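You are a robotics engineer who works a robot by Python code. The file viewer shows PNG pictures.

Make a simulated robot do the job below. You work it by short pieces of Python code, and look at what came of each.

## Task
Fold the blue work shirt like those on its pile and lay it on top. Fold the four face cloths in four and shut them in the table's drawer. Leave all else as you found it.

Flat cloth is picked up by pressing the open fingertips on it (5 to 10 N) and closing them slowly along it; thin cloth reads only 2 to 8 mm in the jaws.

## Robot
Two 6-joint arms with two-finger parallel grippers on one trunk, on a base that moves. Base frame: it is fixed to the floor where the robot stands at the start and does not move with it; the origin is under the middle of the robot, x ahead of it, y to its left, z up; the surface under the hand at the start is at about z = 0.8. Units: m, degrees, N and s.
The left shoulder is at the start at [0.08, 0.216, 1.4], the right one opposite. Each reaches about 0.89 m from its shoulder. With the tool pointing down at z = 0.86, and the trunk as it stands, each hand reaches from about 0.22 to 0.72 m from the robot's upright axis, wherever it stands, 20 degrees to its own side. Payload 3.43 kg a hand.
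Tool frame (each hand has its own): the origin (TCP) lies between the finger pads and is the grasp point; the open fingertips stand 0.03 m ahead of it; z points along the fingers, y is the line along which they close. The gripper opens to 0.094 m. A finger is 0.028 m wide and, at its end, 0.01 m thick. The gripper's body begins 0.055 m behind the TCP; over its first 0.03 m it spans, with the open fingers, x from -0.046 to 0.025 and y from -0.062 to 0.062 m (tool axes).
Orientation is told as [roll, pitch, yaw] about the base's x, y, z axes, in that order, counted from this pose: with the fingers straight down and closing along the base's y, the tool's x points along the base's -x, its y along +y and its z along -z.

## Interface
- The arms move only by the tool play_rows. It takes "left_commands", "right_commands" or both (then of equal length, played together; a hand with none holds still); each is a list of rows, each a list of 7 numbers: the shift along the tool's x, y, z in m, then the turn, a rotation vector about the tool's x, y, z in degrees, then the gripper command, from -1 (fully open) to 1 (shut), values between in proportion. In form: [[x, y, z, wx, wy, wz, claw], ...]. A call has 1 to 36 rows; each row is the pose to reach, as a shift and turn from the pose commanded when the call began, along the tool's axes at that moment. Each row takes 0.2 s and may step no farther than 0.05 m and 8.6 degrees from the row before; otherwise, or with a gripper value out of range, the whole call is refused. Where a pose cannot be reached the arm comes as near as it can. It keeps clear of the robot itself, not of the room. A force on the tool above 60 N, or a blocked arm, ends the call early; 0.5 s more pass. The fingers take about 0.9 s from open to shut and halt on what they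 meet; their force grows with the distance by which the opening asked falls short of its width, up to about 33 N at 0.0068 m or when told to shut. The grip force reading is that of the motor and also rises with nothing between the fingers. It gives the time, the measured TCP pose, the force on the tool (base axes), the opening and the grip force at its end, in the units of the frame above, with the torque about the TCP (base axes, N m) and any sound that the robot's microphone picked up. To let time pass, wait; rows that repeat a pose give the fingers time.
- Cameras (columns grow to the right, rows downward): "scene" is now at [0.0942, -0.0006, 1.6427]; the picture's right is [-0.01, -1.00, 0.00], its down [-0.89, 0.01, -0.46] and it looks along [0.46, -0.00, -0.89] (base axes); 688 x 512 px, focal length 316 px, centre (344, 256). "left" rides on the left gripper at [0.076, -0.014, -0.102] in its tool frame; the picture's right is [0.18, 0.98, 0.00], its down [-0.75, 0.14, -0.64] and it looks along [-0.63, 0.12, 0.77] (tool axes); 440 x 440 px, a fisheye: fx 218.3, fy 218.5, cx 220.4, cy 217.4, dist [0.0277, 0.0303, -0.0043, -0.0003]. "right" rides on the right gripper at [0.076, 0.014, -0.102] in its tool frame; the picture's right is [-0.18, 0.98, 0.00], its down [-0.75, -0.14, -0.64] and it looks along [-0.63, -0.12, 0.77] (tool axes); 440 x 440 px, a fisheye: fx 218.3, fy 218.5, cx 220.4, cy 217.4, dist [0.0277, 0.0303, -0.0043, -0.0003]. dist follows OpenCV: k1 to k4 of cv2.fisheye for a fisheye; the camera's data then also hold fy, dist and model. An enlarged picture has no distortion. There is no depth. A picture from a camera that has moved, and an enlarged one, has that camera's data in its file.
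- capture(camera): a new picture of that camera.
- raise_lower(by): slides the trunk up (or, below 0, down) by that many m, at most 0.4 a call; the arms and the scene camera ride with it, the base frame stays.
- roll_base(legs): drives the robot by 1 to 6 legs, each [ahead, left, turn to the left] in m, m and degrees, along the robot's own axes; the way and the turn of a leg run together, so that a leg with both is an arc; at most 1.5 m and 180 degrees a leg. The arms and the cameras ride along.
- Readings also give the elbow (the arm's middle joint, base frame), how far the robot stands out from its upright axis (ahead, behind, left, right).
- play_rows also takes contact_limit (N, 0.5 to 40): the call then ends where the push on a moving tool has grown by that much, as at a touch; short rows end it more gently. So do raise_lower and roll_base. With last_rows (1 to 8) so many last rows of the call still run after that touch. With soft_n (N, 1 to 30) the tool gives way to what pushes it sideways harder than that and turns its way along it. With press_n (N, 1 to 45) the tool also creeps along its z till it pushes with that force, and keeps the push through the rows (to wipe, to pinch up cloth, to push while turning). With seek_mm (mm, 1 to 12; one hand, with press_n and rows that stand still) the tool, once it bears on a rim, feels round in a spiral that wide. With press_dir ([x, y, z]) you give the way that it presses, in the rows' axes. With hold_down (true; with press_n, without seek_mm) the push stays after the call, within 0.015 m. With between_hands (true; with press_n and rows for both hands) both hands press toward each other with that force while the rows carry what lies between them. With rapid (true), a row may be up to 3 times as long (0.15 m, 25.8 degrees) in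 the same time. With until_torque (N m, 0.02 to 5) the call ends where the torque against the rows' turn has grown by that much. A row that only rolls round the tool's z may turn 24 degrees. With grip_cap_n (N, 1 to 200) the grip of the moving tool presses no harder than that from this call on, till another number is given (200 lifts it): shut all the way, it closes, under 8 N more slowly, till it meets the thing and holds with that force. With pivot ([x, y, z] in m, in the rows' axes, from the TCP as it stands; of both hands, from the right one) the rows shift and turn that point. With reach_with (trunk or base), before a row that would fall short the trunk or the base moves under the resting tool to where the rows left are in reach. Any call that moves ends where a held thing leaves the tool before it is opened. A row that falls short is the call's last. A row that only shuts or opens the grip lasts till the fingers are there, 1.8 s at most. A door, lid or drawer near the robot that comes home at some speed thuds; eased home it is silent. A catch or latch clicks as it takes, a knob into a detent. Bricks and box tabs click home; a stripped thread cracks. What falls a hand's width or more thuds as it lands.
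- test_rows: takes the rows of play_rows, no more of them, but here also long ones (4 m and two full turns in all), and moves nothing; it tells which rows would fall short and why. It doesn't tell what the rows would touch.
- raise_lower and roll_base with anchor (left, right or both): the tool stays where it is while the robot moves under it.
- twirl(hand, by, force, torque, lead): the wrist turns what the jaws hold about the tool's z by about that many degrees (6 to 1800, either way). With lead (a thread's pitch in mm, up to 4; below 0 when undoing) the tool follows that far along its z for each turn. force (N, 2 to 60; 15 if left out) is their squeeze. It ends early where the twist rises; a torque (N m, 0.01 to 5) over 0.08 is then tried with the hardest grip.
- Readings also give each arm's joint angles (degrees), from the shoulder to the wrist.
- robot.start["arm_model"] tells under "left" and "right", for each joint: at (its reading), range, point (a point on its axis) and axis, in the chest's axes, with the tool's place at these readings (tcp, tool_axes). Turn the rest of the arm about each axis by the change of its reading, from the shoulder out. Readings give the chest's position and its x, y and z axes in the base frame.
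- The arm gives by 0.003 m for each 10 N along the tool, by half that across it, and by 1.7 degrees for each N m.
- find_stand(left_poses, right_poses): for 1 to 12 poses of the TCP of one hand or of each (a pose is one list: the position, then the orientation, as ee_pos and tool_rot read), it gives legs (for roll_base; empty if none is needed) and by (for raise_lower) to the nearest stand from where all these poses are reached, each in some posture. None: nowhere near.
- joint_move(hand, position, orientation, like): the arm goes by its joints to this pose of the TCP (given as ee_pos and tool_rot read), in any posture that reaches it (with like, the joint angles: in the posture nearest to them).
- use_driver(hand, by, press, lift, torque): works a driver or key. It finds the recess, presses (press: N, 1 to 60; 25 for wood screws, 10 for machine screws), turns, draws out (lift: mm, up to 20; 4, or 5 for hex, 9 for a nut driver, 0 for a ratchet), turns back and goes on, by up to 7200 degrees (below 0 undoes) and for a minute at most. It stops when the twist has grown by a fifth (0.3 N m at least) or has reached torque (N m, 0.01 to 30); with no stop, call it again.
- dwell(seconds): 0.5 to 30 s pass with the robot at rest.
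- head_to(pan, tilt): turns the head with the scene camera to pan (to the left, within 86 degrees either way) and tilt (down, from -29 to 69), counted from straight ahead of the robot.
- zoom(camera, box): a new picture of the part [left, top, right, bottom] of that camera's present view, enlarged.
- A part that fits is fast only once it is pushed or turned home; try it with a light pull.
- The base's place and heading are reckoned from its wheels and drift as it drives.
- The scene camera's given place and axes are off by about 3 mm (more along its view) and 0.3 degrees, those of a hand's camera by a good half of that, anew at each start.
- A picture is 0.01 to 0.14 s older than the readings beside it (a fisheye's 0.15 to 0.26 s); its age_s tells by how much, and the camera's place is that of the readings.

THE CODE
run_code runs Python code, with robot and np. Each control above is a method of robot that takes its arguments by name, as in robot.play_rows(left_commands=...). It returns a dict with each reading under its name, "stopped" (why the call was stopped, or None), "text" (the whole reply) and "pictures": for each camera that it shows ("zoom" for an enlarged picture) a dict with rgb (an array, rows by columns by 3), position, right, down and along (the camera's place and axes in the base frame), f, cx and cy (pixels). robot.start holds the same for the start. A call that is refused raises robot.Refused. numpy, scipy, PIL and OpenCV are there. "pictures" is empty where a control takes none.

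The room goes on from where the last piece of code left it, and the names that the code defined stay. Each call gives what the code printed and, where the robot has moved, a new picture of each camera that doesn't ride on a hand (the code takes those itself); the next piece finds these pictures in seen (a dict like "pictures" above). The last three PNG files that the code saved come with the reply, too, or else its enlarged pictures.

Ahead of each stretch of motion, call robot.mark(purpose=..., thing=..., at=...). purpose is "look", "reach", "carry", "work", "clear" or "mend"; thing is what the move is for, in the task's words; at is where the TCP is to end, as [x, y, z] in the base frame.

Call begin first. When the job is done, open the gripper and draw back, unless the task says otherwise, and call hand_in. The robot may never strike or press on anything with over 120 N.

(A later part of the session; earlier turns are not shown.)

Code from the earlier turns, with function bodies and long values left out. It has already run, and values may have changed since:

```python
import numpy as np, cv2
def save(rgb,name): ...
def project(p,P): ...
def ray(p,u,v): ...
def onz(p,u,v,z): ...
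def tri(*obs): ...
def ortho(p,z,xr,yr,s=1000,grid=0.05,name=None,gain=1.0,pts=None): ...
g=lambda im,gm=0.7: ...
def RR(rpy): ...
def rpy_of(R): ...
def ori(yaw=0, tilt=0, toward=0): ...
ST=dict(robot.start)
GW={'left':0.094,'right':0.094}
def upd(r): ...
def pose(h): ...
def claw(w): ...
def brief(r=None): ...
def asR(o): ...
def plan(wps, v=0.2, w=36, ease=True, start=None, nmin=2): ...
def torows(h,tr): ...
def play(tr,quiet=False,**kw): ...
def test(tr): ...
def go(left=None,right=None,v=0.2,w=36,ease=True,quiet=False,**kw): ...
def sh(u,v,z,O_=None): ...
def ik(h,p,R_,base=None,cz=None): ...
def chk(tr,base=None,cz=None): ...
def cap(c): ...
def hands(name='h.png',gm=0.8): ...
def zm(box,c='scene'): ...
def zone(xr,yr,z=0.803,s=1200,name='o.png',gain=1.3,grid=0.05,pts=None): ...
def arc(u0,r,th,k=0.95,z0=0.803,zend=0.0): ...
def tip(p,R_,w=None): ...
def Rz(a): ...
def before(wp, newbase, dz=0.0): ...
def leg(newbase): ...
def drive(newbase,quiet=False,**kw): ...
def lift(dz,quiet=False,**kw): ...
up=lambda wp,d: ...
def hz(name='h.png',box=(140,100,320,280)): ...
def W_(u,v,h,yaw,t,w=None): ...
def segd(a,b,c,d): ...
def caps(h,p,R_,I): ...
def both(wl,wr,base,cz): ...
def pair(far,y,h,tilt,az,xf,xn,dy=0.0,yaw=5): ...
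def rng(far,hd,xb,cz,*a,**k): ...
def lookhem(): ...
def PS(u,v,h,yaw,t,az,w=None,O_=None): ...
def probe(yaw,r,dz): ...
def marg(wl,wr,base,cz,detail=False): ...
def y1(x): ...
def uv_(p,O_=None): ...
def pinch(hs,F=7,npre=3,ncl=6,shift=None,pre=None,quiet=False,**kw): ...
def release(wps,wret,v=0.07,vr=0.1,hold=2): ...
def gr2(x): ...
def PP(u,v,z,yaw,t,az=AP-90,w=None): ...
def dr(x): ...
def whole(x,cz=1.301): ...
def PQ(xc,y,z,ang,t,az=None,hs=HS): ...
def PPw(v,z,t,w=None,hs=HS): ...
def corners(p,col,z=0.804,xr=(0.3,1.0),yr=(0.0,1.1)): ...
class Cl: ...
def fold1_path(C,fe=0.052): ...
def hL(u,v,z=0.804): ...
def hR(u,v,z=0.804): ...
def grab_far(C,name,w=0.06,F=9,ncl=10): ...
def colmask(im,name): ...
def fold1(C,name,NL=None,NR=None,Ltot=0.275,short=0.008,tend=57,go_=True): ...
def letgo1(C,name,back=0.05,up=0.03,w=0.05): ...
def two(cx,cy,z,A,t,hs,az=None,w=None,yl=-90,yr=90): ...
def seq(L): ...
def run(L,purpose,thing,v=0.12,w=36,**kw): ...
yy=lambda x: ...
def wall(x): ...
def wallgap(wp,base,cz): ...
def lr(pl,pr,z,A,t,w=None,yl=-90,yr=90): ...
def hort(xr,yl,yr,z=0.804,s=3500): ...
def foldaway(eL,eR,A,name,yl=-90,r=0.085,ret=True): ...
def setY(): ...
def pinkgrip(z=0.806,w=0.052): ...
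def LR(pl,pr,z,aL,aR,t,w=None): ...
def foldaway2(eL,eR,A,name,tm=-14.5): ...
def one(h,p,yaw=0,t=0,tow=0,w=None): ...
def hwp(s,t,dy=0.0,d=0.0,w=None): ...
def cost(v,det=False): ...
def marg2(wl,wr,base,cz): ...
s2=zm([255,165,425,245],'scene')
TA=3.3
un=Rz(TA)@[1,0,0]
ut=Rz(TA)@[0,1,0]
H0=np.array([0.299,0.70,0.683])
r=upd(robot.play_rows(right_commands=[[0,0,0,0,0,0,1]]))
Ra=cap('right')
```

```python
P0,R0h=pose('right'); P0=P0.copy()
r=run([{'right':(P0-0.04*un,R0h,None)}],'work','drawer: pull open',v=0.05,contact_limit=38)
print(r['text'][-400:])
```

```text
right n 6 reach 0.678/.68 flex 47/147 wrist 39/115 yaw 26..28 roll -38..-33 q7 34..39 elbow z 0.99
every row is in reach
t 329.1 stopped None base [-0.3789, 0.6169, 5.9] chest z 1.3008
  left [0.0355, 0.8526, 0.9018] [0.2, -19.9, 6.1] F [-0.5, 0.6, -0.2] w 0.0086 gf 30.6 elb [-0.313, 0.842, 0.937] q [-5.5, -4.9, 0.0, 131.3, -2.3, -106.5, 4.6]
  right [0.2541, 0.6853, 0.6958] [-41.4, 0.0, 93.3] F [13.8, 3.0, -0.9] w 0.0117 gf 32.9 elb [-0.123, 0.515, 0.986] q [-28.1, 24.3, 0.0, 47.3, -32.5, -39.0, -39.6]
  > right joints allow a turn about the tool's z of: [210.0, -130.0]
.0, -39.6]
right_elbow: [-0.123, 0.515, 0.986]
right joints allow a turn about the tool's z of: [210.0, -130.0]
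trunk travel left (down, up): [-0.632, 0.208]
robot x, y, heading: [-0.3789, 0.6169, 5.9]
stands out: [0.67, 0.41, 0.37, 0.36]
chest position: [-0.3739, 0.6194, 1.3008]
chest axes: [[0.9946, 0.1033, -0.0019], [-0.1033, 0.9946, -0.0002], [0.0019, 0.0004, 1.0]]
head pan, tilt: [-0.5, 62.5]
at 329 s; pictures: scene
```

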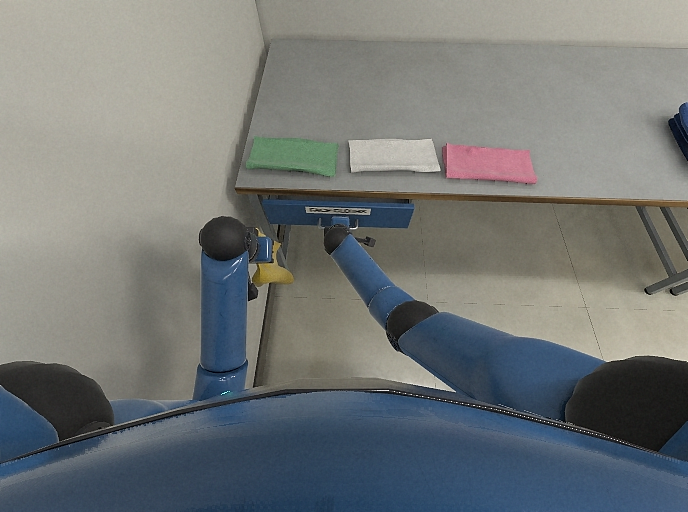

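```python
Lw=one('left',(0.06,0.85,0.935),6,27,6)['left']
r=run([{'right':(P0-0.256*un,R0h,None),'left':Lw}],'work','drawer: pull open',v=0.06,contact_limit=20)
s=zm([230,170,460,330],'scene'); save(g(s['rgb'],0.7),'zs.png')
```

```text
right n 21 reach 0.655/.68 flex 87/147 wrist 59/115 yaw 28..50 roll -37..-32 q7 24..39 elbow z 0.94
left n 21 reach 0.354/.68 flex 138/147 wrist 110/115 yaw -6..-5 roll 2..3 q7 4..4 elbow z 0.94
every row is in reach
t 339.4 stopped None base [-0.3789, 0.6169, 5.9] chest z 1.3008
  left [0.0454, 0.8482, 0.9627] [-0.1, -26.8, 6.0] F [-1.6, -0.4, -1.4] w 0.0086 gf 30.6 elb [-0.291, 0.841, 0.938] q [-6.5, -1.4, 0.0, 138.8, -3.1, -110.6, 4.8]
  right [0.0316, 0.6721, 0.696] [-41.5, 0.1, 93.1] F [12.3, -0.1, -0.6] w 0.0117 gf 32.8 elb [-0.277, 0.409, 0.937] q [-50.3, -6.5, 0.0, 87.4, -38.2, -59.3, -23.3]
  > left joints allow a turn about the tool's z of: [170.0, -160.0] | right joints allow a turn about the tool's z of: [190.0, -150.0]
at 339 s; pictures: scene, zs.png
```

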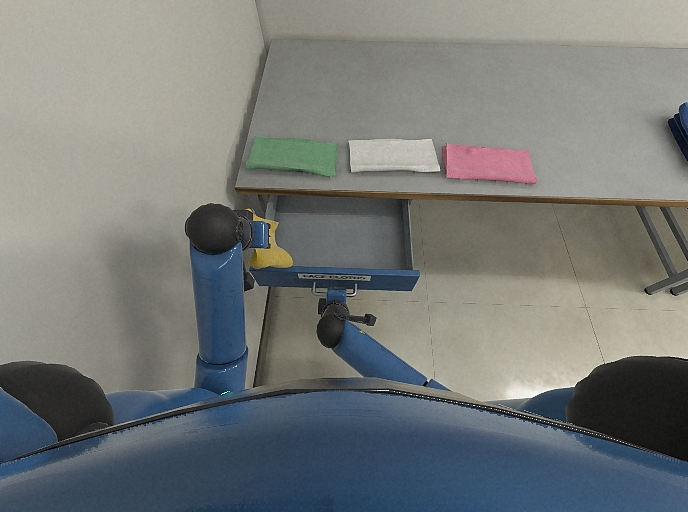

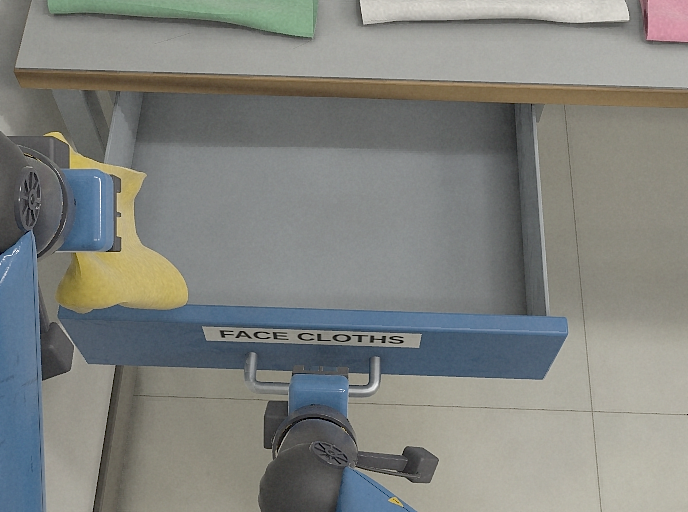

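```python
def onplane(p,u,v,n,q):
    d=ray(p,u,v); t=(np.dot(n,q)-np.dot(n,p['position']))/np.dot(n,d); return p['position']+t*d
F0=np.array([0.3315,0.70,0.7])-0.2565*un
for nm,uv in dict(TR=(568,334),BR=(543,379),BL=(88,364),TL=(58,318)).items(): print(nm,onplane(s,*uv,un,F0))
zt=onplane(s,568,334,un,F0)[2]
print('front top back edge',onz(s,567,318,zt),onz(s,200,305,zt))
for z in (0.735,0.745,0.755,0.765):
    print(z,'R wall top',onz(s,545,314,z),onz(s,549,314,z),onz(s,532,104,z),'L wall top',onz(s,119,93,z),onz(s,104,162,z))
for z in (0.645,0.655,0.665):
    print(z,'R junction',onz(s,527,313,z),onz(s,514,104,z),'L junction',onz(s,143,93,z),onz(s,132,166,z))
print(s['position'])
La,Ra=hands()
```

```text
TR [0.08880431 0.45320092 0.74641643]
BR [0.08873125 0.45446808 0.63183731]
BL [0.06165286 0.92409276 0.63034929]
TL [0.06160438 0.92493362 0.74418486]
front top back edge [0.10500394 0.45386242 0.74641643] [0.08624079 0.79507503 0.74641643]
0.735 R wall top [0.11274969 0.47196095 0.735     ] [0.11310396 0.46820496 0.735     ] [0.35874123 0.48447938 0.735     ] L wall top [0.33194919 0.92458716 0.735     ] [0.24315208 0.92205411 0.735     ]
0.745 R wall top [0.10788699 0.47389093 0.745     ] [0.10823688 0.4701814  0.745     ] [0.35083596 0.48625453 0.745     ] L wall top [0.3243753 0.9209188 0.745    ] [0.23667648 0.91841708 0.745     ]
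0.755 R wall top [0.10302428 0.47582091 0.755     ] [0.10336979 0.47215784 0.755     ] [0.34293069 0.48802968 0.755     ] L wall top [0.31680141 0.91725044 0.755     ] [0.23020088 0.91478005 0.755     ]
0.765 R wall top [0.09816158 0.4777509  0.765     ] [0.0985027  0.47413427 0.765     ] [0.33502541 0.48980482 0.765     ] L wall top [0.30922752 0.91358207 0.765     ] [0.22372529 0.91114301 0.765     ]
0.645 R junction [0.15590307 0.47337892 0.645     ] [0.42789304 0.48967469 0.645     ] L junction [0.40279336 0.92917846 0.645     ] [0.29904167 0.92189643 0.645     ]
0.655 R junction [0.15104716 0.4750998  0.655     ] [0.42000998 0.4912142  0.655     ] L junction [0.39518965 0.92582645 0.655     ] [0.29259268 0.91862546 0.655     ]
0.665 R junction [0.14619126 0.47682068 0.665     ] [0.41212692 0.49275371 0.665     ] L junction [0.38758594 0.92247443 0.665     ] [0.28614369 0.91535449 0.665     ]
[-0.2804  0.628   1.5435]
at 340 s; pictures: h.png
```

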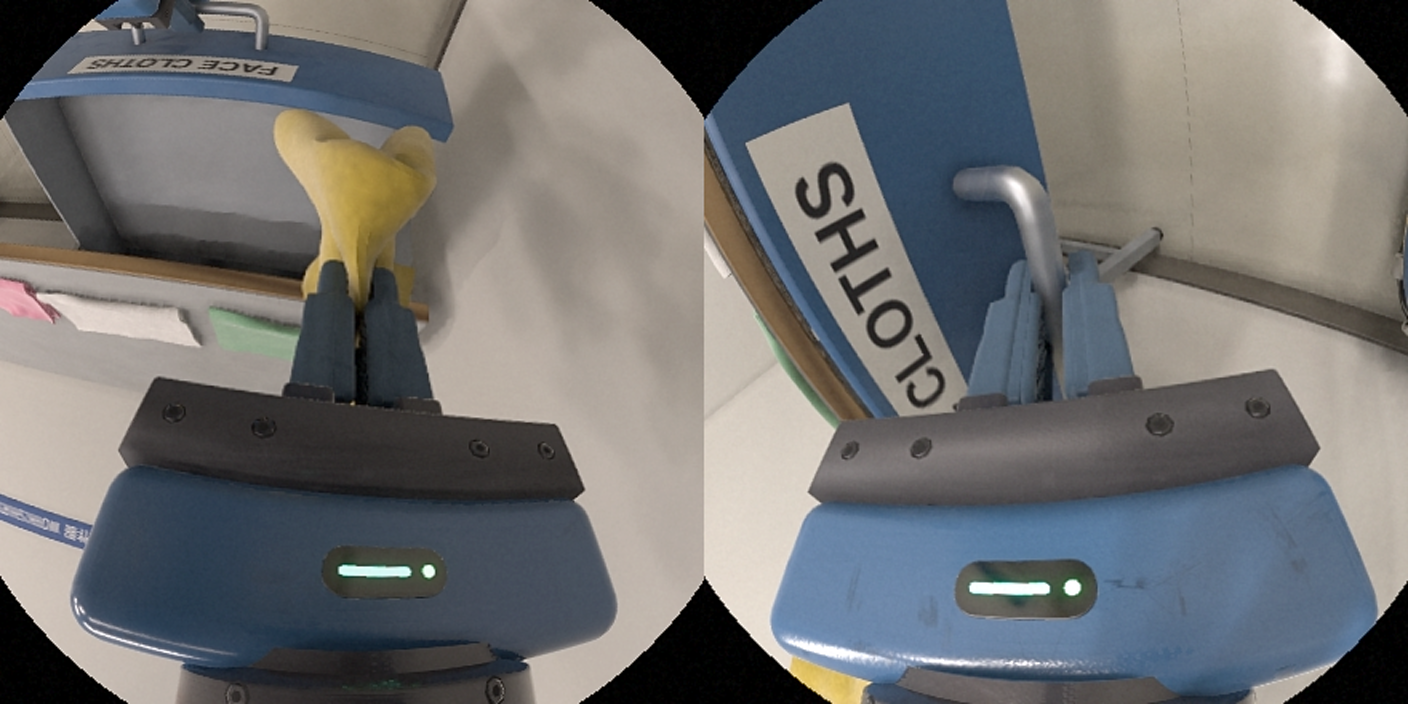

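```python
def line2(pa,a1,a2,pb,b1,b2):
    na=np.cross(ray(pa,*a1),ray(pa,*a2))
    return [onplane(pb,*b_,na,pa['position']) for b_ in (b1,b2)]
k=1/1.6
print('floor junction',line2(s,(527,313),(514,104),La,(62*k,100*k),(120*k,244*k)))
print('wall top',line2(s,(545,314),(532,104),La,(8*k,122*k),(77*k,247*k)))
print('front top inner edge',line2(s,(567,318),(200,305),La,(60*k,96*k),(270*k,107*k)))
print('front TL corner',tri((s,58,318),(La,441*k,72*k)))
print(tri((s,420,348),(La,68*k,73*k)),tri((s,420,334),(La,68*k,73*k)))
```

```text
floor junction [array([0.17093262, 0.47583452, 0.65273003]), array([0.44943483, 0.49640997, 0.67206338])]
wall top [array([0.13887972, 0.47538941, 0.7446384 ]), array([0.3528689 , 0.48825586, 0.75371608])]
front top inner edge [array([0.06650793, 0.62213617, 0.80843647]), array([0.05372827, 0.78452575, 0.81660164])]
front TL corner (array([-0.07863188,  0.80838381,  1.0641163 ]), [array([-5.4,  5.1]), array([-10275.6, -10045. ])])
(array([0.06810855, 0.58921303, 0.75342236]), [array([-0.4, -9.3]), array([-0.7, -6.1])]) (array([0.07434493, 0.58935417, 0.75506345]), [array([ 0. , -2.3]), array([-0.1, -1.5])])
at 340 s; pictures: none, as the robot has not moved
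```

```python
nb=[-0.165,0.635,3.3]
Pk=one('right',(0.455,0.262,0.885),0,w=0.085)['right']
print(marg(None,Pk,nb,1.39,True))
Pb=before(Pk,nb,0.09); print(Pb[0])
p,R_=pose('right')
wps=[(p,R_,0.028),(p-0.03*R_[:,2]+[0,0,0.002],R_,0.03),tip((0.06,0.56,0.785),ori(70,25,0),0.05),tip((0.16,0.37,0.80),ori(30,8,0),0.075),Pb]
tr=plan({'right':wps},v=[0.1,0.07,0.2,0.22,0.2],w=40); chk(tr); r=test(tr)
print(np.round([ (p_+0.03*R2[:,2]) for p_,R2,_ in tr['right']],3))
```

```text
(16.1, 'Rwrist')
[0.25738215 0.27240903 0.825     ]
right n 22 reach 0.615/.68 flex 119/147 wrist 104/115 yaw -20..53 roll -38..1 q7 17..42 elbow z 0.94
every row is in reach
[[0.051 0.673 0.674]
 [0.051 0.673 0.674]
 [0.051 0.673 0.674]
 [0.044 0.673 0.679]
 [0.034 0.672 0.691]
 [0.032 0.67  0.704]
 [0.036 0.653 0.726]
 [0.042 0.624 0.751]
 [0.051 0.591 0.773]
 [0.06  0.561 0.785]
 [0.07  0.533 0.789]
 [0.083 0.503 0.793]
 [0.098 0.472 0.795]
 [0.114 0.442 0.798]
 [0.132 0.412 0.799]
 [0.15  0.384 0.8  ]
 [0.169 0.358 0.8  ]
 [0.19  0.334 0.799]
 [0.213 0.311 0.798]
 [0.236 0.29  0.797]
 [0.252 0.277 0.796]
 [0.257 0.272 0.795]]
at 340 s; pictures: scene
```

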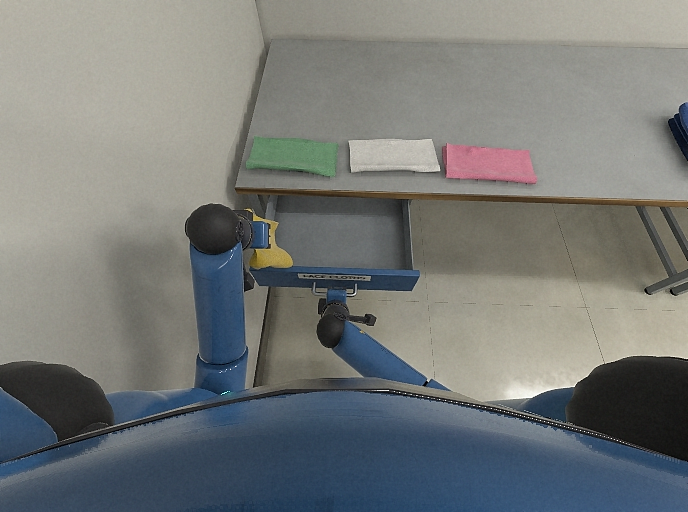

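```python
tr['right']=[(p,R_,0.028)]*3+tr['right'][2:]
robot.mark(purpose='clear',thing='drawer handle',at=list(map(float,Pb[0])))
play(tr)
robot.mark(purpose='carry',thing='yellow face cloth to the drawer',at=[0.27,0.85,1.05])
lift(0.09); drive(nb)
La,Ra=hands()
s=zm([190,230,470,400],'scene'); save(g(s['rgb'],0.7),'zs.png')
```

```text
t 346.6 stopped None base [-0.379, 0.6169, 5.9] chest z 1.3008
  left [0.0439, 0.8481, 0.9633] [-0.1, -26.9, 6.0] F [-1.9, -0.1, -0.8] w 0.0086 gf 31.3 elb [-0.291, 0.841, 0.938] q [-6.6, -1.4, 0.0, 138.8, -3.1, -110.6, 4.8]
  right [0.2535, 0.2721, 0.822] [0.5, 0.7, 2.4] F [-0.8, 1.1, -0.1] w 0.0858 gf 0.2 elb [-0.053, 0.353, 1.018] q [21.0, 33.2, 0.0, 65.2, 0.2, -99.1, -17.4]
  > right joints allow a turn about the tool's z of: [190.0, -150.0]
t 348.3 stopped None base [-0.379, 0.6169, 5.9] chest z 1.3911
  left [0.0443, 0.8484, 1.0523] [-0.1, -26.9, 6.0] F [-0.5, -0.3, 0.0] w 0.0086 gf 30.9 elb [-0.292, 0.842, 1.028] q [-6.5, -1.5, 0.0, 138.6, -3.0, -110.3, 4.8]
  right [0.2534, 0.2725, 0.9115] [0.5, 0.7, 2.4] F [-0.4, 0.6, 0.7] w 0.0858 gf 0.0 elb [-0.053, 0.354, 1.108] q [20.9, 33.1, 0.0, 65.2, 0.2, -99.1, -17.3]
t 351.0 stopped None base [-0.1623, 0.6372, 3.2] chest z 1.3911
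  left [0.2664, 0.8454, 1.0534] [-0.1, -27.0, 3.4] F [-0.1, 0.6, 0.0] w 0.0086 gf 30.9 elb [-0.068, 0.8551, 1.028] q [-6.6, -1.5, 0.0, 138.8, -3.1, -110.4, 5.0]
  right [0.4486, 0.2603, 0.9126] [0.5, 0.6, -0.3] F [-0.8, 1.0, 0.5] w 0.0858 gf 0.1 elb [0.147, 0.356, 1.108] q [20.9, 33.1, 0.0, 65.2, 0.2, -99.1, -17.3]
at 351 s; pictures: scene, h.png, zs.png
```

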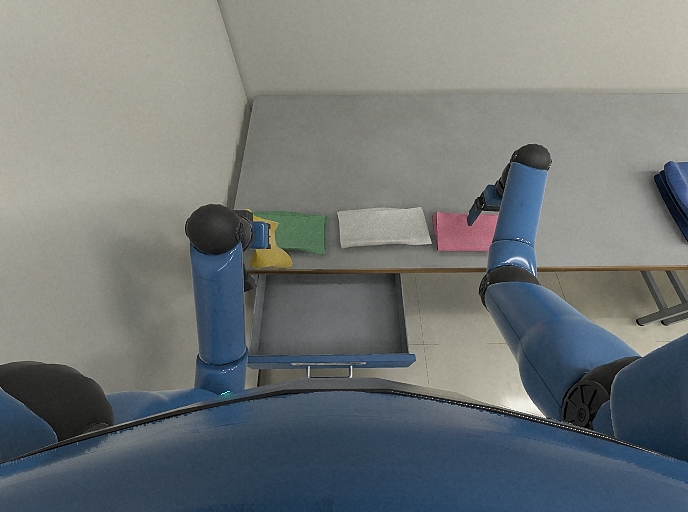

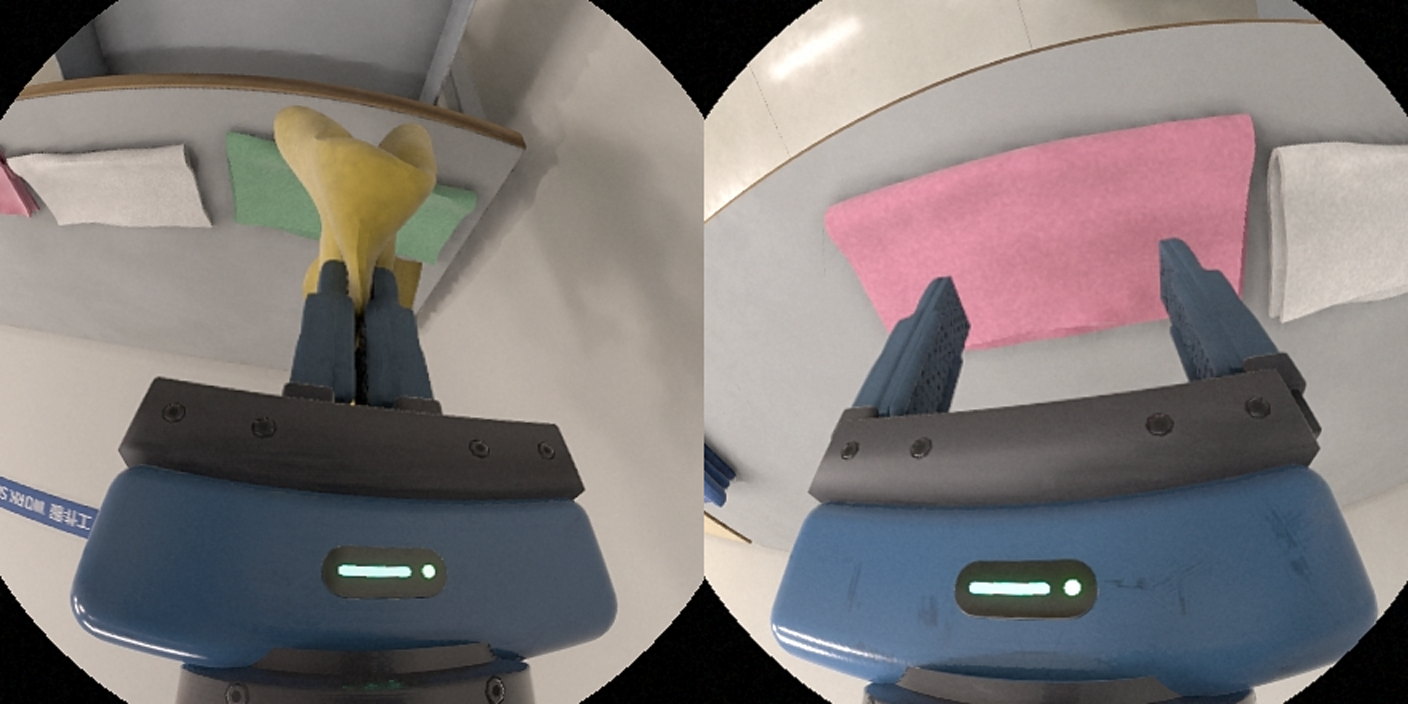

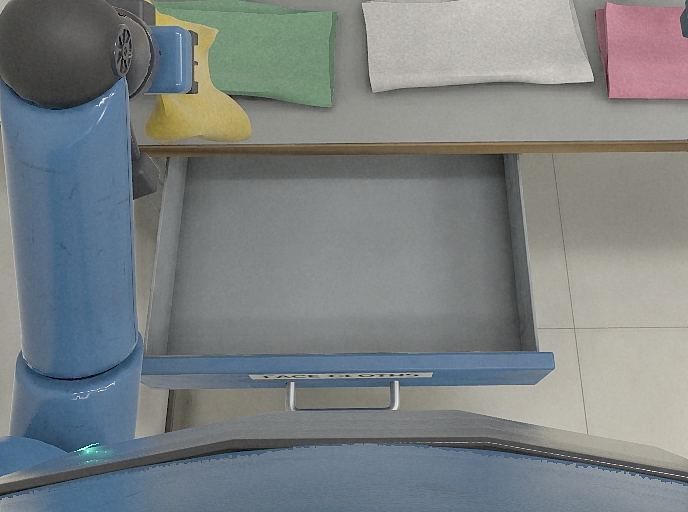

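```python
print('table edge',onz(s,150,146,0.8),onz(s,400,143,0.8),onz(s,680,140,0.8))
print('front top',onz(s,553,352,0.746),onz(s,555,369,0.746),onz(s,150,358,0.746),onz(s,150,374,0.746))
print('front bottom',onz(s,536,385,0.631))
for z in (0.735,0.745):
    print(z,'R top',onz(s,535,351,z),onz(s,517,154,z),'L top',onz(s,146,355,z),onz(s,170,157,z))
for z in (0.63,0.64,0.65,0.66):
    a,b,c,d=onz(s,521,351,z),onz(s,503,154,z),onz(s,167,355,z),onz(s,188,157,z)
    print(z,a,b,c,d,'width',np.linalg.norm(a-c),np.linalg.norm(b-d))
for z in (0.735,0.745): print(z,'top width',np.linalg.norm(onz(s,535,351,z)-onz(s,146,355,z)),np.linalg.norm(onz(s,517,154,z)-onz(s,170,157,z)))
z2=zm([235,335,285,380],'scene'); z3=zm([380,335,430,380],'scene'); save(np.hstack([g(z2['rgb'],0.7),g(z3['rgb'],0.7)]),'za.png')
```

```text
table edge [0.30580875 0.92908948 0.8       ] [0.32359215 0.63381002 0.8       ] [0.34311659 0.30177801 0.8       ]
front top [0.10107765 0.45497091 0.746     ] [0.08297978 0.45380259 0.746     ] [0.07370551 0.90063816 0.746     ] [0.0568732  0.89754415 0.746     ]
front bottom [0.08239935 0.45400059 0.631     ]
0.735 R top [0.10331353 0.47282128 0.735     ] [0.34566214 0.48446922 0.735     ] L top [0.07847596 0.90893122 0.735     ] [0.32088605 0.92345685 0.735     ]
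0.745 R top [0.10141196 0.47469243 0.745     ] [0.34106421 0.48621078 0.745     ] L top [0.07685072 0.90595024 0.745     ] [0.31656378 0.92031425 0.745     ]
0.63 [0.12245553 0.47073566 0.63      ] [0.39301021 0.48599529 0.63      ] [0.09677486 0.9139501  0.63      ] [0.36746361 0.93103072 0.63      ] width 0.44395780947240177 0.44576806053612905
0.64 [0.12056217 0.47243186 0.64      ] [0.38842154 0.48753947 0.64      ] [0.09513734 0.91123093 0.64      ] [0.36312944 0.92814139 0.64      ] width 0.4395350379096163 0.4413272549918361
0.65 [0.11866881 0.47412805 0.65      ] [0.38383288 0.48908365 0.65      ] [0.09349981 0.90851176 0.65      ] [0.35879527 0.92525207 0.65      ] width 0.4351122663468308 0.4368864494475432
0.66 [0.11677545 0.47582425 0.66      ] [0.37924421 0.49062783 0.66      ] [0.09186229 0.90579259 0.66      ] [0.35446111 0.92236274 0.66      ] width 0.43068949478404533 0.43244564390325013
0.735 top width 0.43681664959082966 0.439686240793423
0.745 top width 0.43195665126427407 0.43479431555095044
at 351 s; pictures: za.png
```

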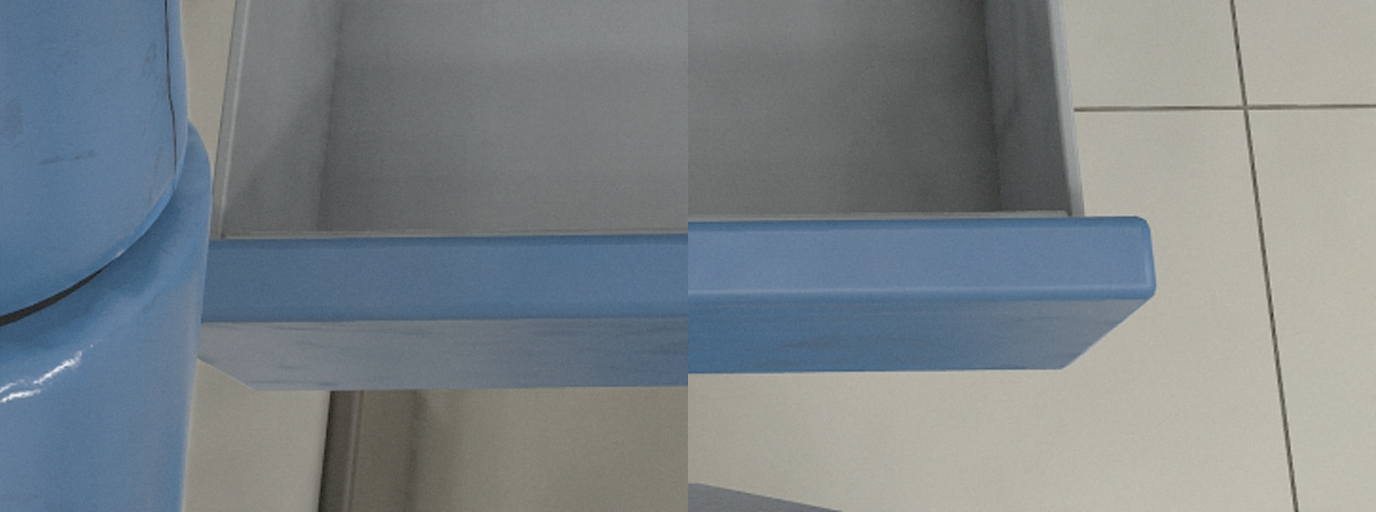

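```python
D0=np.array([0.0905,0.691,0.0]); ZF=0.643
def D(s_,t_,z): return D0+s_*un+t_*ut+[0,0,z]
def Dinv(P): P=np.array(P)-D0; return np.round([P@un,P@ut,P[2]],3)
def dw(h,s_,t_,z,tl,w=None):
    sg=-1 if h=='left' else 1
    return {h:tip(D(s_,t_,z),ori(TA,tl,TA+90*sg),w)}
for a in [(0.12,-0.10,0.80,45),(0.12,-0.11,0.74,50),(0.12,-0.06,0.668,45),(0.12,-0.06,0.668,55)]:
    print(marg2(dw('left',*a)['left'],None,ST['robot x, y, heading'],1.391), marg2(None,dw('right',a[0],-a[1],*a[2:])['right'],ST['robot x, y, heading'],1.391))
L=[{'left':tip(D(0.145,0.02,0.90),ori(TA,27,TA-60))},dw('left',0.12,-0.09,0.785,48)]
r=run(L,'carry','yellow face cloth into the drawer',v=0.18)
La=cap('left'); save(cv2.resize(g(La['rgb'],0.75),None,fx=1.6,fy=1.6,interpolation=cv2.INTER_CUBIC),'h.png')
s=zm([270,250,430,380],'scene'); save(g(s['rgb'],0.7),'zs.png')
```

```text
(21.6, 'Lbody') (21.3, 'Rbody')
(22.9, 'Lbody') (22.3, 'Rbody')
(17.5, 'Lreach') (12.0, 'Rreach')
(7.3, 'Lreach') (3.2, 'Rreach')
left n 12 reach 0.545/.68 flex 139/147 wrist 110/115 yaw -17..-7 roll -48..2 q7 5..17 elbow z 1.03
every row is in reach
t 354.7 stopped None base [-0.1619, 0.6372, 3.2] chest z 1.3911
  left [0.2165, 0.631, 0.8039] [-48.0, 0.2, 3.3] F [-2.6, -0.3, -1.7] w 0.0082 gf 30.1 elb [-0.092, 0.855, 1.027] q [-16.7, -5.3, 0.0, 86.4, 48.6, -71.7, 4.8]
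  right [0.4499, 0.2604, 0.9119] [0.5, 0.7, -0.3] F [0.3, -0.3, 0.2] w 0.0858 gf 0.1 elb [0.148, 0.356, 1.108] q [20.9, 33.1, 0.0, 65.2, 0.2, -99.1, -17.3]
  > left joints allow a turn about the tool's z of: [170.0, -160.0]
at 355 s; pictures: scene, h.png, zs.png
```

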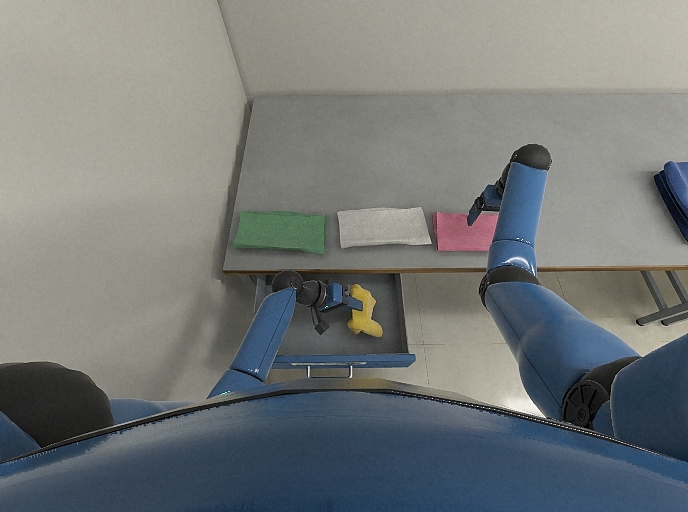

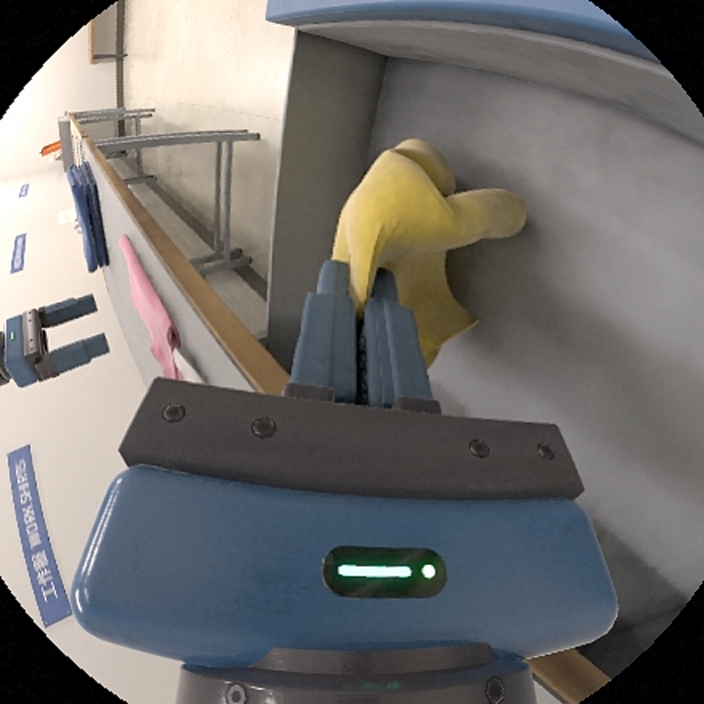

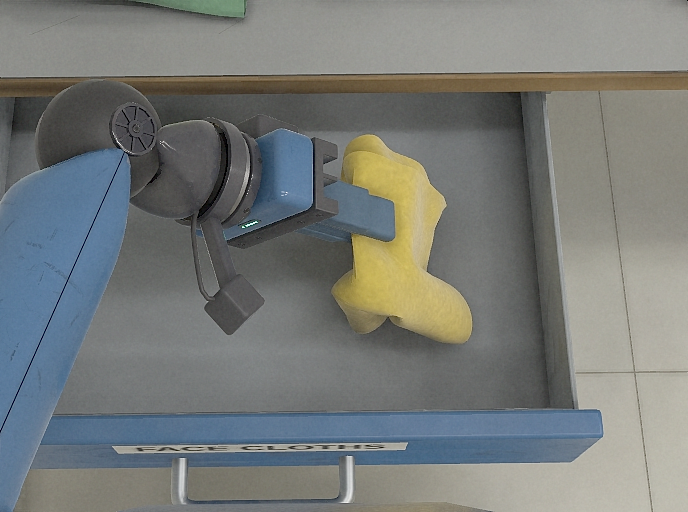

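```python
k=1/1.6
for nm,a,b in [('lower tube',(364,322),(512,212)),('upper tube',(458,325),(425,158)),('kink',(335,290),(392,150))]:
    X,e=tri((s,*a),(La,b[0]*k,b[1]*k)); print(nm,Dinv(X),e)
for z in (0.63,0.64,0.65): print(z,Dinv(onz(La,386*k,57*k,z)),Dinv(onz(La,540*k,88*k,z)))
for z in (0.725,0.735,0.745): print(z,Dinv(onz(La,296*k,30*k,z)),Dinv(onz(La,268*k,300*k,z)))
for z in (0.68,0.70): print('free corner',Dinv(onz(La,479*k,321*k,z)))
print('cam',Dinv(La['position']),'cam box',Dinv(onz(s,232,335,La['position'][2])))
```

```text
lower tube [ 0.083 -0.078  0.666] [array([ 0.8, -4.3]), array([ 2.1, -2.7])]
upper tube [ 0.075 -0.15   0.673] [array([0.1, 0. ]), array([ 0.1, -0. ])]
kink [ 0.058 -0.052  0.824] [array([-0.6,  4.9]), array([-4.4,  7.7])]
0.63 [ 0.001 -0.25   0.63 ] [ 0.003 -0.104  0.63 ]
0.64 [ 0.003 -0.24   0.64 ] [ 0.004 -0.1    0.64 ]
0.65 [ 0.004 -0.23   0.65 ] [ 0.006 -0.096  0.65 ]
0.725 [-0.    -0.252  0.725] [ 0.239 -0.249  0.725]
0.735 [ 0.003 -0.236  0.735] [ 0.227 -0.233  0.735]
0.745 [ 0.006 -0.22   0.745] [ 0.215 -0.218  0.745]
free corner [ 0.158 -0.065  0.68 ]
free corner [ 0.147 -0.059  0.7  ]
cam [ 0.047 -0.001  0.883] cam box [0.018 0.01  0.883]
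at 355 s; pictures: none, as the robot has not moved
```

```python
a=zm([150,0,280,110],'left'); b=zm([385,330,425,372],'scene')
save(np.hstack([cv2.resize(g(a['rgb'],0.7),None,fx=1.5,fy=1.5,interpolation=cv2.INTER_CUBIC),cv2.copyMakeBorder(g(b['rgb'],0.7),0,660-512,0,0,cv2.BORDER_CONSTANT)]),'za.png')
print(a['rgb'].shape,b['rgb'].shape)
```

```text
(440, 440, 3) (512, 688, 3)
at 355 s; pictures: za.png
```

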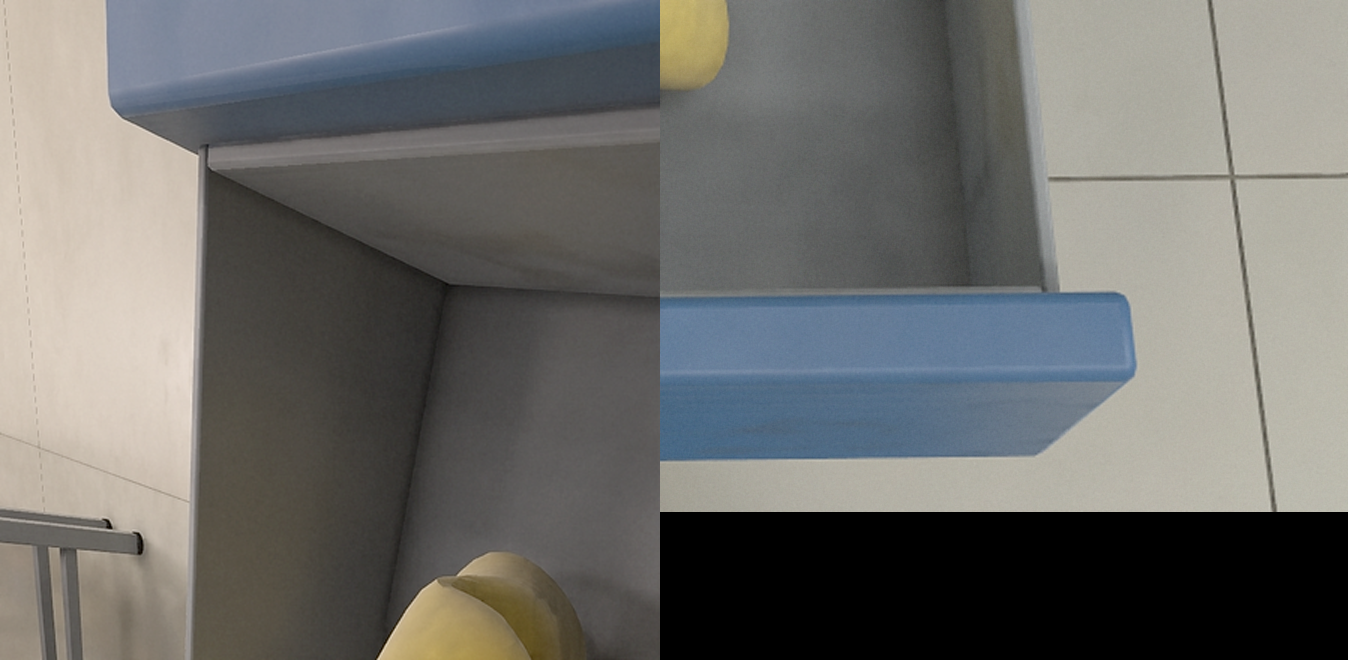

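```python
X,e=tri((a,211/1.5,167/1.5),(b,1040-660,287)); print('inner rim corner',Dinv(X),e)
X2,e=tri((a,115/1.5,113/1.5),(b,1127-660,294)); print('front top inner corner',Dinv(X2),e)
print('floor corner',Dinv(onplane(a,448/1.5,284/1.5,ut,X)))
print('floor junction',[Dinv(x) for x in line2(b,(972-660,285),(946-660,0),a,(448/1.5,284/1.5),(386/1.5,615/1.5))])
```

```text
inner rim corner [ 0.002 -0.219  0.743] [array([  3.4, -10.5]), array([  3.4, -12.2])]
front top inner corner [-0.003 -0.235  0.758] [array([  2.9, -11.8]), array([  3.4, -13.2])]
floor corner [ 0.005 -0.219  0.659]
floor junction [array([ 0.005, -0.217,  0.661]), array([ 0.093, -0.218,  0.66 ])]
at 355 s; pictures: none, as the robot has not moved
```

```python
ZF=0.660
L=[dw('left',0.12,t_,z,tl) for t_,z,tl in [(-0.135,0.797,47),(-0.18,0.793,46),(-0.168,0.770,47),(-0.125,0.745,50),(-0.093,0.716,50),(-0.066,0.690,48)]]
r=run(L,'carry','yellow face cloth: lay it flat in the drawer',v=[0.1,0.1,0.06,0.07,0.07,0.06])
def look(h='left',box=[270,250,430,380]):
    global La,Ra,s
    P=cap(h)
    if h=='left': La=P
    else: Ra=P
    save(cv2.resize(g(P['rgb'],0.7),None,fx=1.6,fy=1.6,interpolation=cv2.INTER_CUBIC),'h.png')
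    s=zm(box,'scene'); save(g(s['rgb'],0.7),'zs.png')
look()
```

```text
left n 19 reach 0.622/.68 flex 88/147 wrist 71/115 yaw -32..-13 roll -56..-43 q7 -14..19 elbow z 1.03
every row is in reach
t 359.3 stopped None base [-0.1619, 0.6372, 3.2] chest z 1.3911
  left [0.213, 0.6538, 0.7099] [-48.2, -0.3, 3.3] F [-2.7, 0.1, -0.5] w 0.0082 gf 29.7 elb [-0.056, 0.85, 1.029] q [-12.7, 0.4, 0.0, 61.5, 55.0, -62.5, -14.7]
  right [0.4499, 0.2604, 0.9119] [0.5, 0.7, -0.3] F [0.4, -0.3, 0.2] w 0.0858 gf 0.0 elb [0.148, 0.356, 1.108] q [20.9, 33.1, 0.0, 65.2, 0.2, -99.1, -17.3]
  > left joints allow a turn about the tool's z of: [150.0, -180.0]
at 359 s; pictures: scene, h.png, zs.png
```

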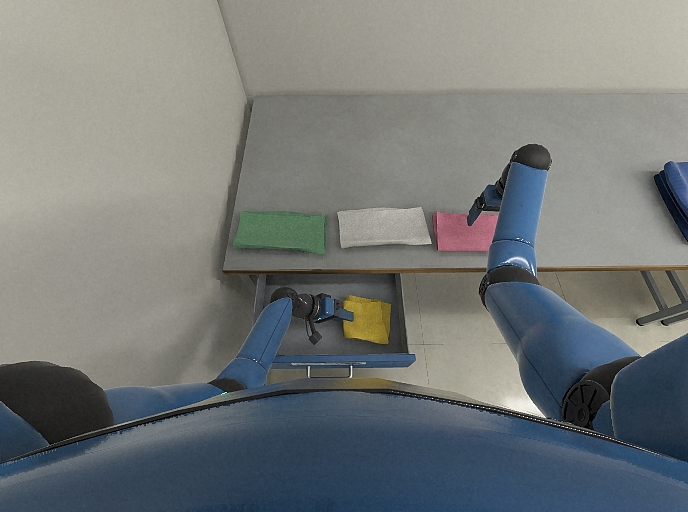

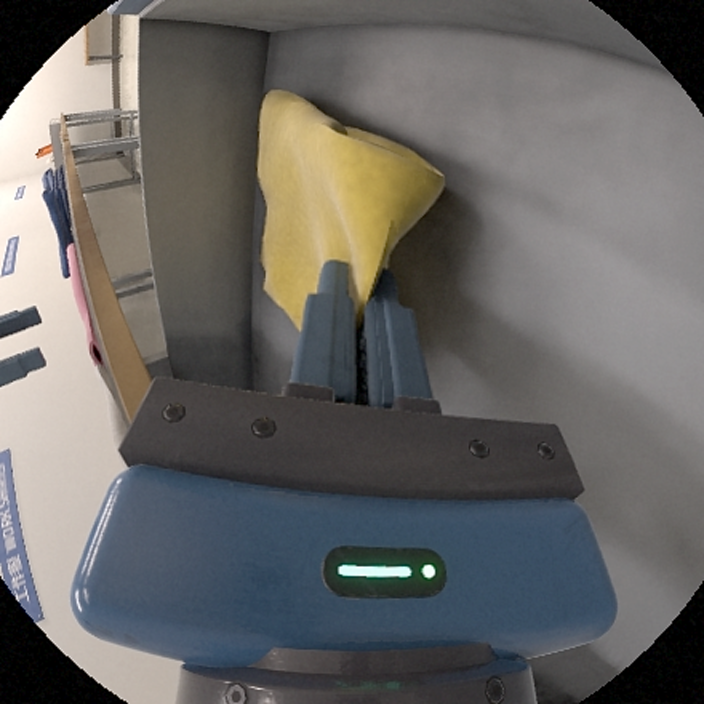

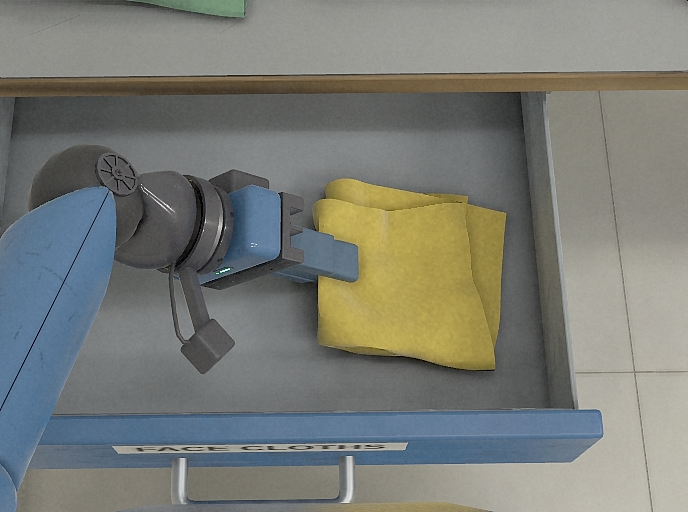

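```python
def letgo(h,nxt,name,w=0.04,v=0.2):
    p,R_=pose(h); sg=1 if h=='left' else -1
    c=Dinv(p+0.03*R_[:,2])
    tr={h:[(p,R_,w*0.5),(p+[0,0,0.002],R_,w),(p+[0,0,0.003],R_,w),(p+[0,0,0.003],R_,w)]}
    wps=[(p-0.025*R_[:,2]+sg*0.025*ut+[0,0,0.003],R_,w),dw(h,c[0],c[1]+sg*0.075,c[2]+0.07,42,w+0.01)[h]]+nxt
    tb=plan({h:wps},v=[0.08,0.14]+[v]*len(nxt),start={h:tr[h][-1]})
    tr[h]+=tb[h]; chk(tr); r=test(tr)
    if 'every row' in r['text']:
        robot.mark(purpose='clear',thing=name,at=list(map(float,wps[-1][0]))); return play(tr)
nxt=[dw('left',0.14,0.06,0.855,24,0.065)['left'],one('left',(0.35,0.82,0.885),0,4,0,0.085)['left'],one('left',(0.437,0.862,0.872),0,w=0.085)['left']]
r=letgo('left',nxt,'yellow face cloth')
La,Ra=hands()
a1=ortho(La,0.807,(0.33,0.55),(0.70,1.04),s=2000,gain=1.3,grid=0.02); a2=ortho(Ra,0.807,(0.35,0.57),(0.09,0.43),s=2000,gain=1.3,grid=0.02); n=min(len(a1),len(a2)); save(np.hstack([a1[:n],a2[:n]]),'a.png')
s=zm([270,250,430,380],'scene'); save(g(s['rgb'],0.7),'zs.png')
```

```text
left n 21 reach 0.623/.68 flex 111/147 wrist 107/115 yaw -13..-2 roll -55..0 q7 -16..10 elbow z 1.03
every row is in reach
t 364.7 stopped None base [-0.162, 0.6372, 3.2] chest z 1.3911
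  left [0.4375, 0.8622, 0.9027] [0.0, 0.0, -0.2] F [-2.0, -0.1, 0.2] w 0.0842 gf 0.0 elb [0.118, 0.859, 1.096] q [-2.6, 29.9, 0.0, 68.9, 0.0, -98.8, -0.8]
  right [0.4495, 0.2605, 0.9121] [0.5, 0.7, -0.3] F [-0.4, 0.8, 0.6] w 0.0858 gf 0.0 elb [0.147, 0.356, 1.108] q [20.9, 33.1, 0.0, 65.2, 0.2, -99.1, -17.3]
  > left joints allow a turn about the tool's z of: [170.0, -170.0]
at 365 s; pictures: scene, h.png, a.png, zs.png
```

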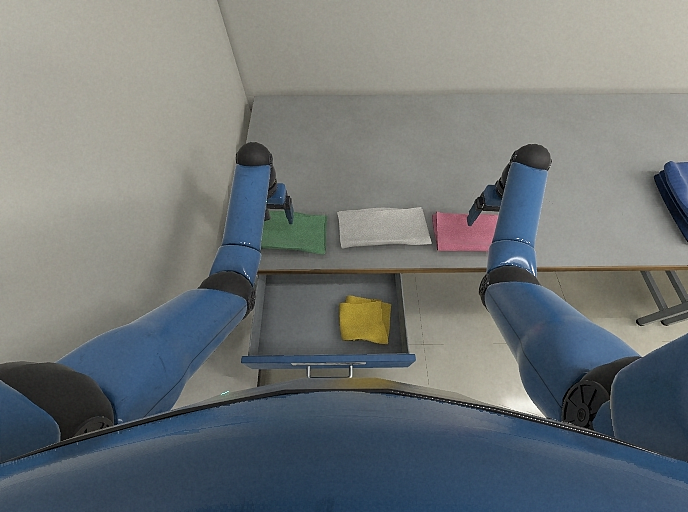

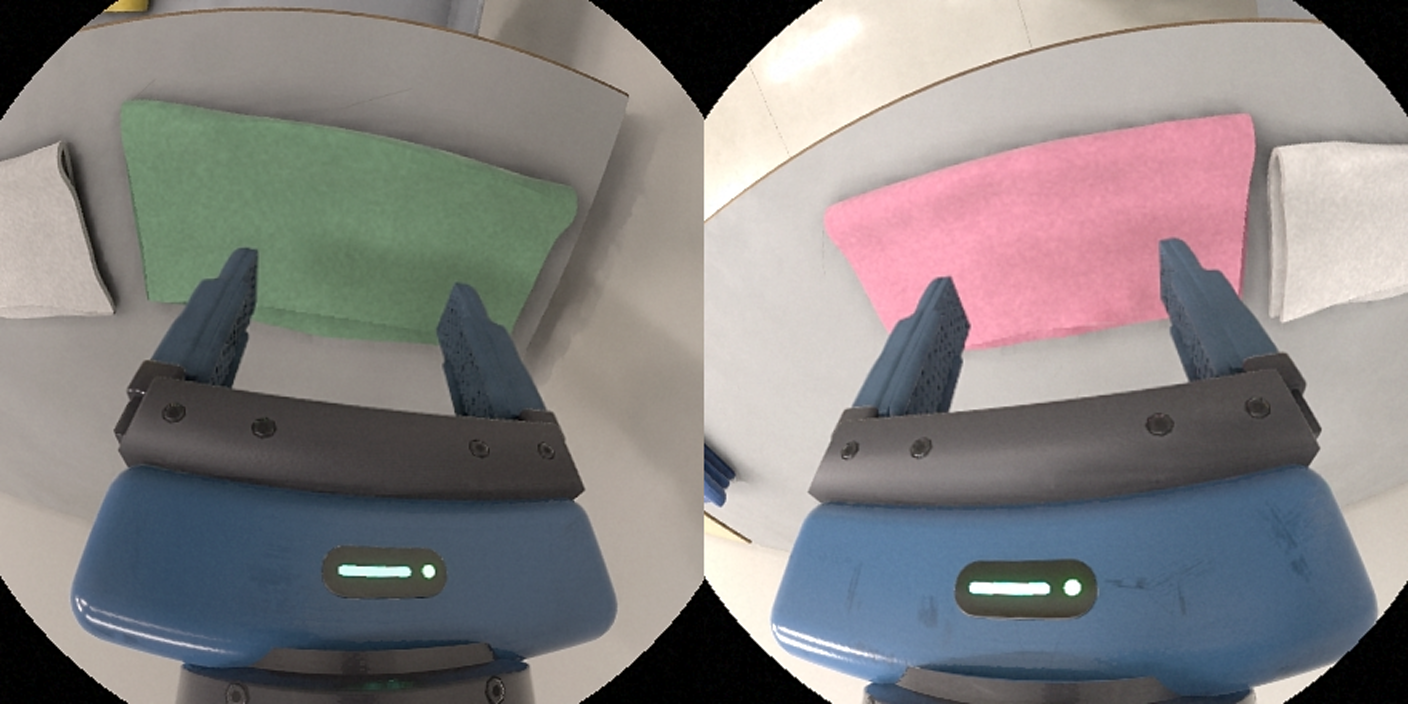

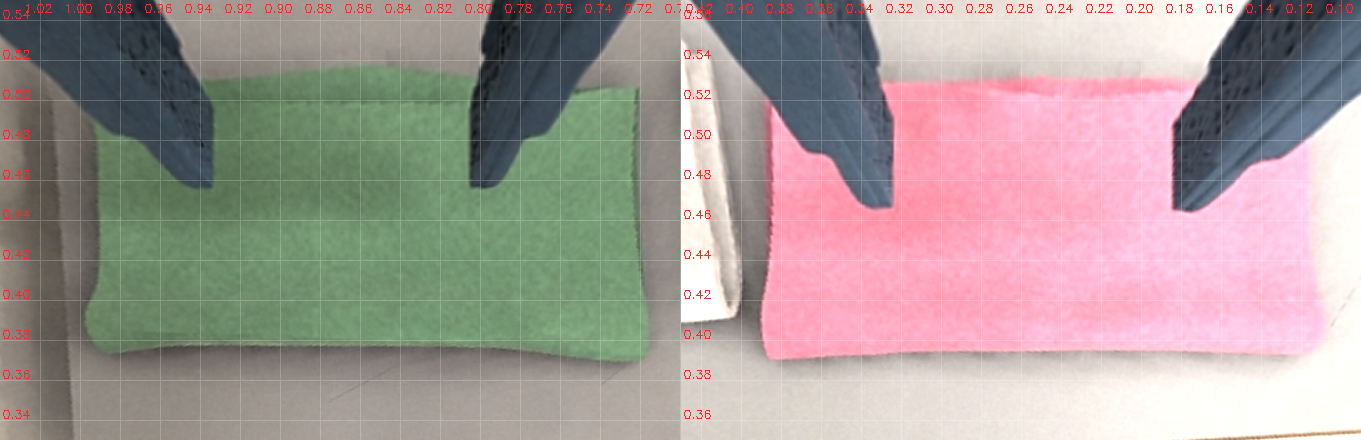

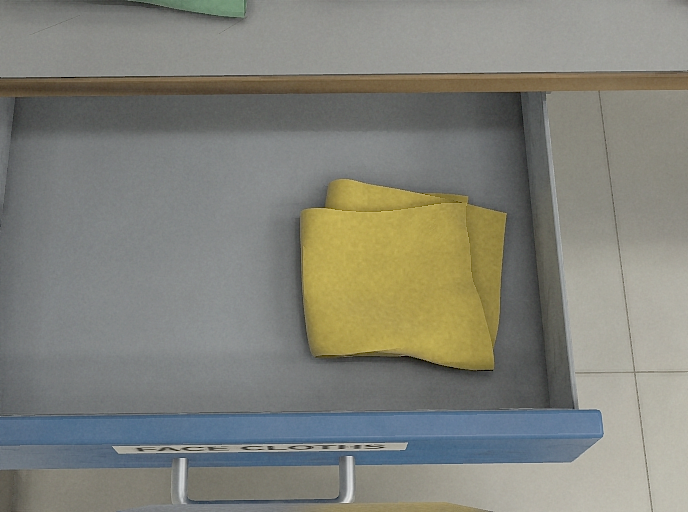

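```python
def outline(p,z,mask_fn,xr=(0.07,0.36),yr=(0.45,0.95),sc=2500,name='b.png'):
    im=ortho(p,z,xr,yr,s=sc,gain=1.0,grid=10)
    hsv=cv2.cvtColor(np.ascontiguousarray(im),cv2.COLOR_RGB2HSV); m=mask_fn(hsv).astype(np.uint8)
    m=cv2.morphologyEx(m,cv2.MORPH_OPEN,np.ones((5,5),np.uint8))
    c=max(cv2.findContours(m,cv2.RETR_EXTERNAL,cv2.CHAIN_APPROX_SIMPLE)[0],key=cv2.contourArea)
    rc=cv2.minAreaRect(c)
    print('area',cv2.contourArea(c)/sc**2,'hull',cv2.contourArea(cv2.convexHull(c))/sc**2,'rect',np.array(rc[1])/sc,'flat/4',0.272**2/4)
    ortho(p,z,xr,yr,s=sc,gain=1.3,grid=0.02,name=name)
outline(s,0.678,lambda h:(h[...,0]>15)&(h[...,0]<35)&(h[...,1]>110)&(h[...,2]>110))
```

```text
area 0.01717448 hull 0.01826824 rect [0.1436 0.1488] flat/4 0.018496000000000002
at 365 s; pictures: b.png
```

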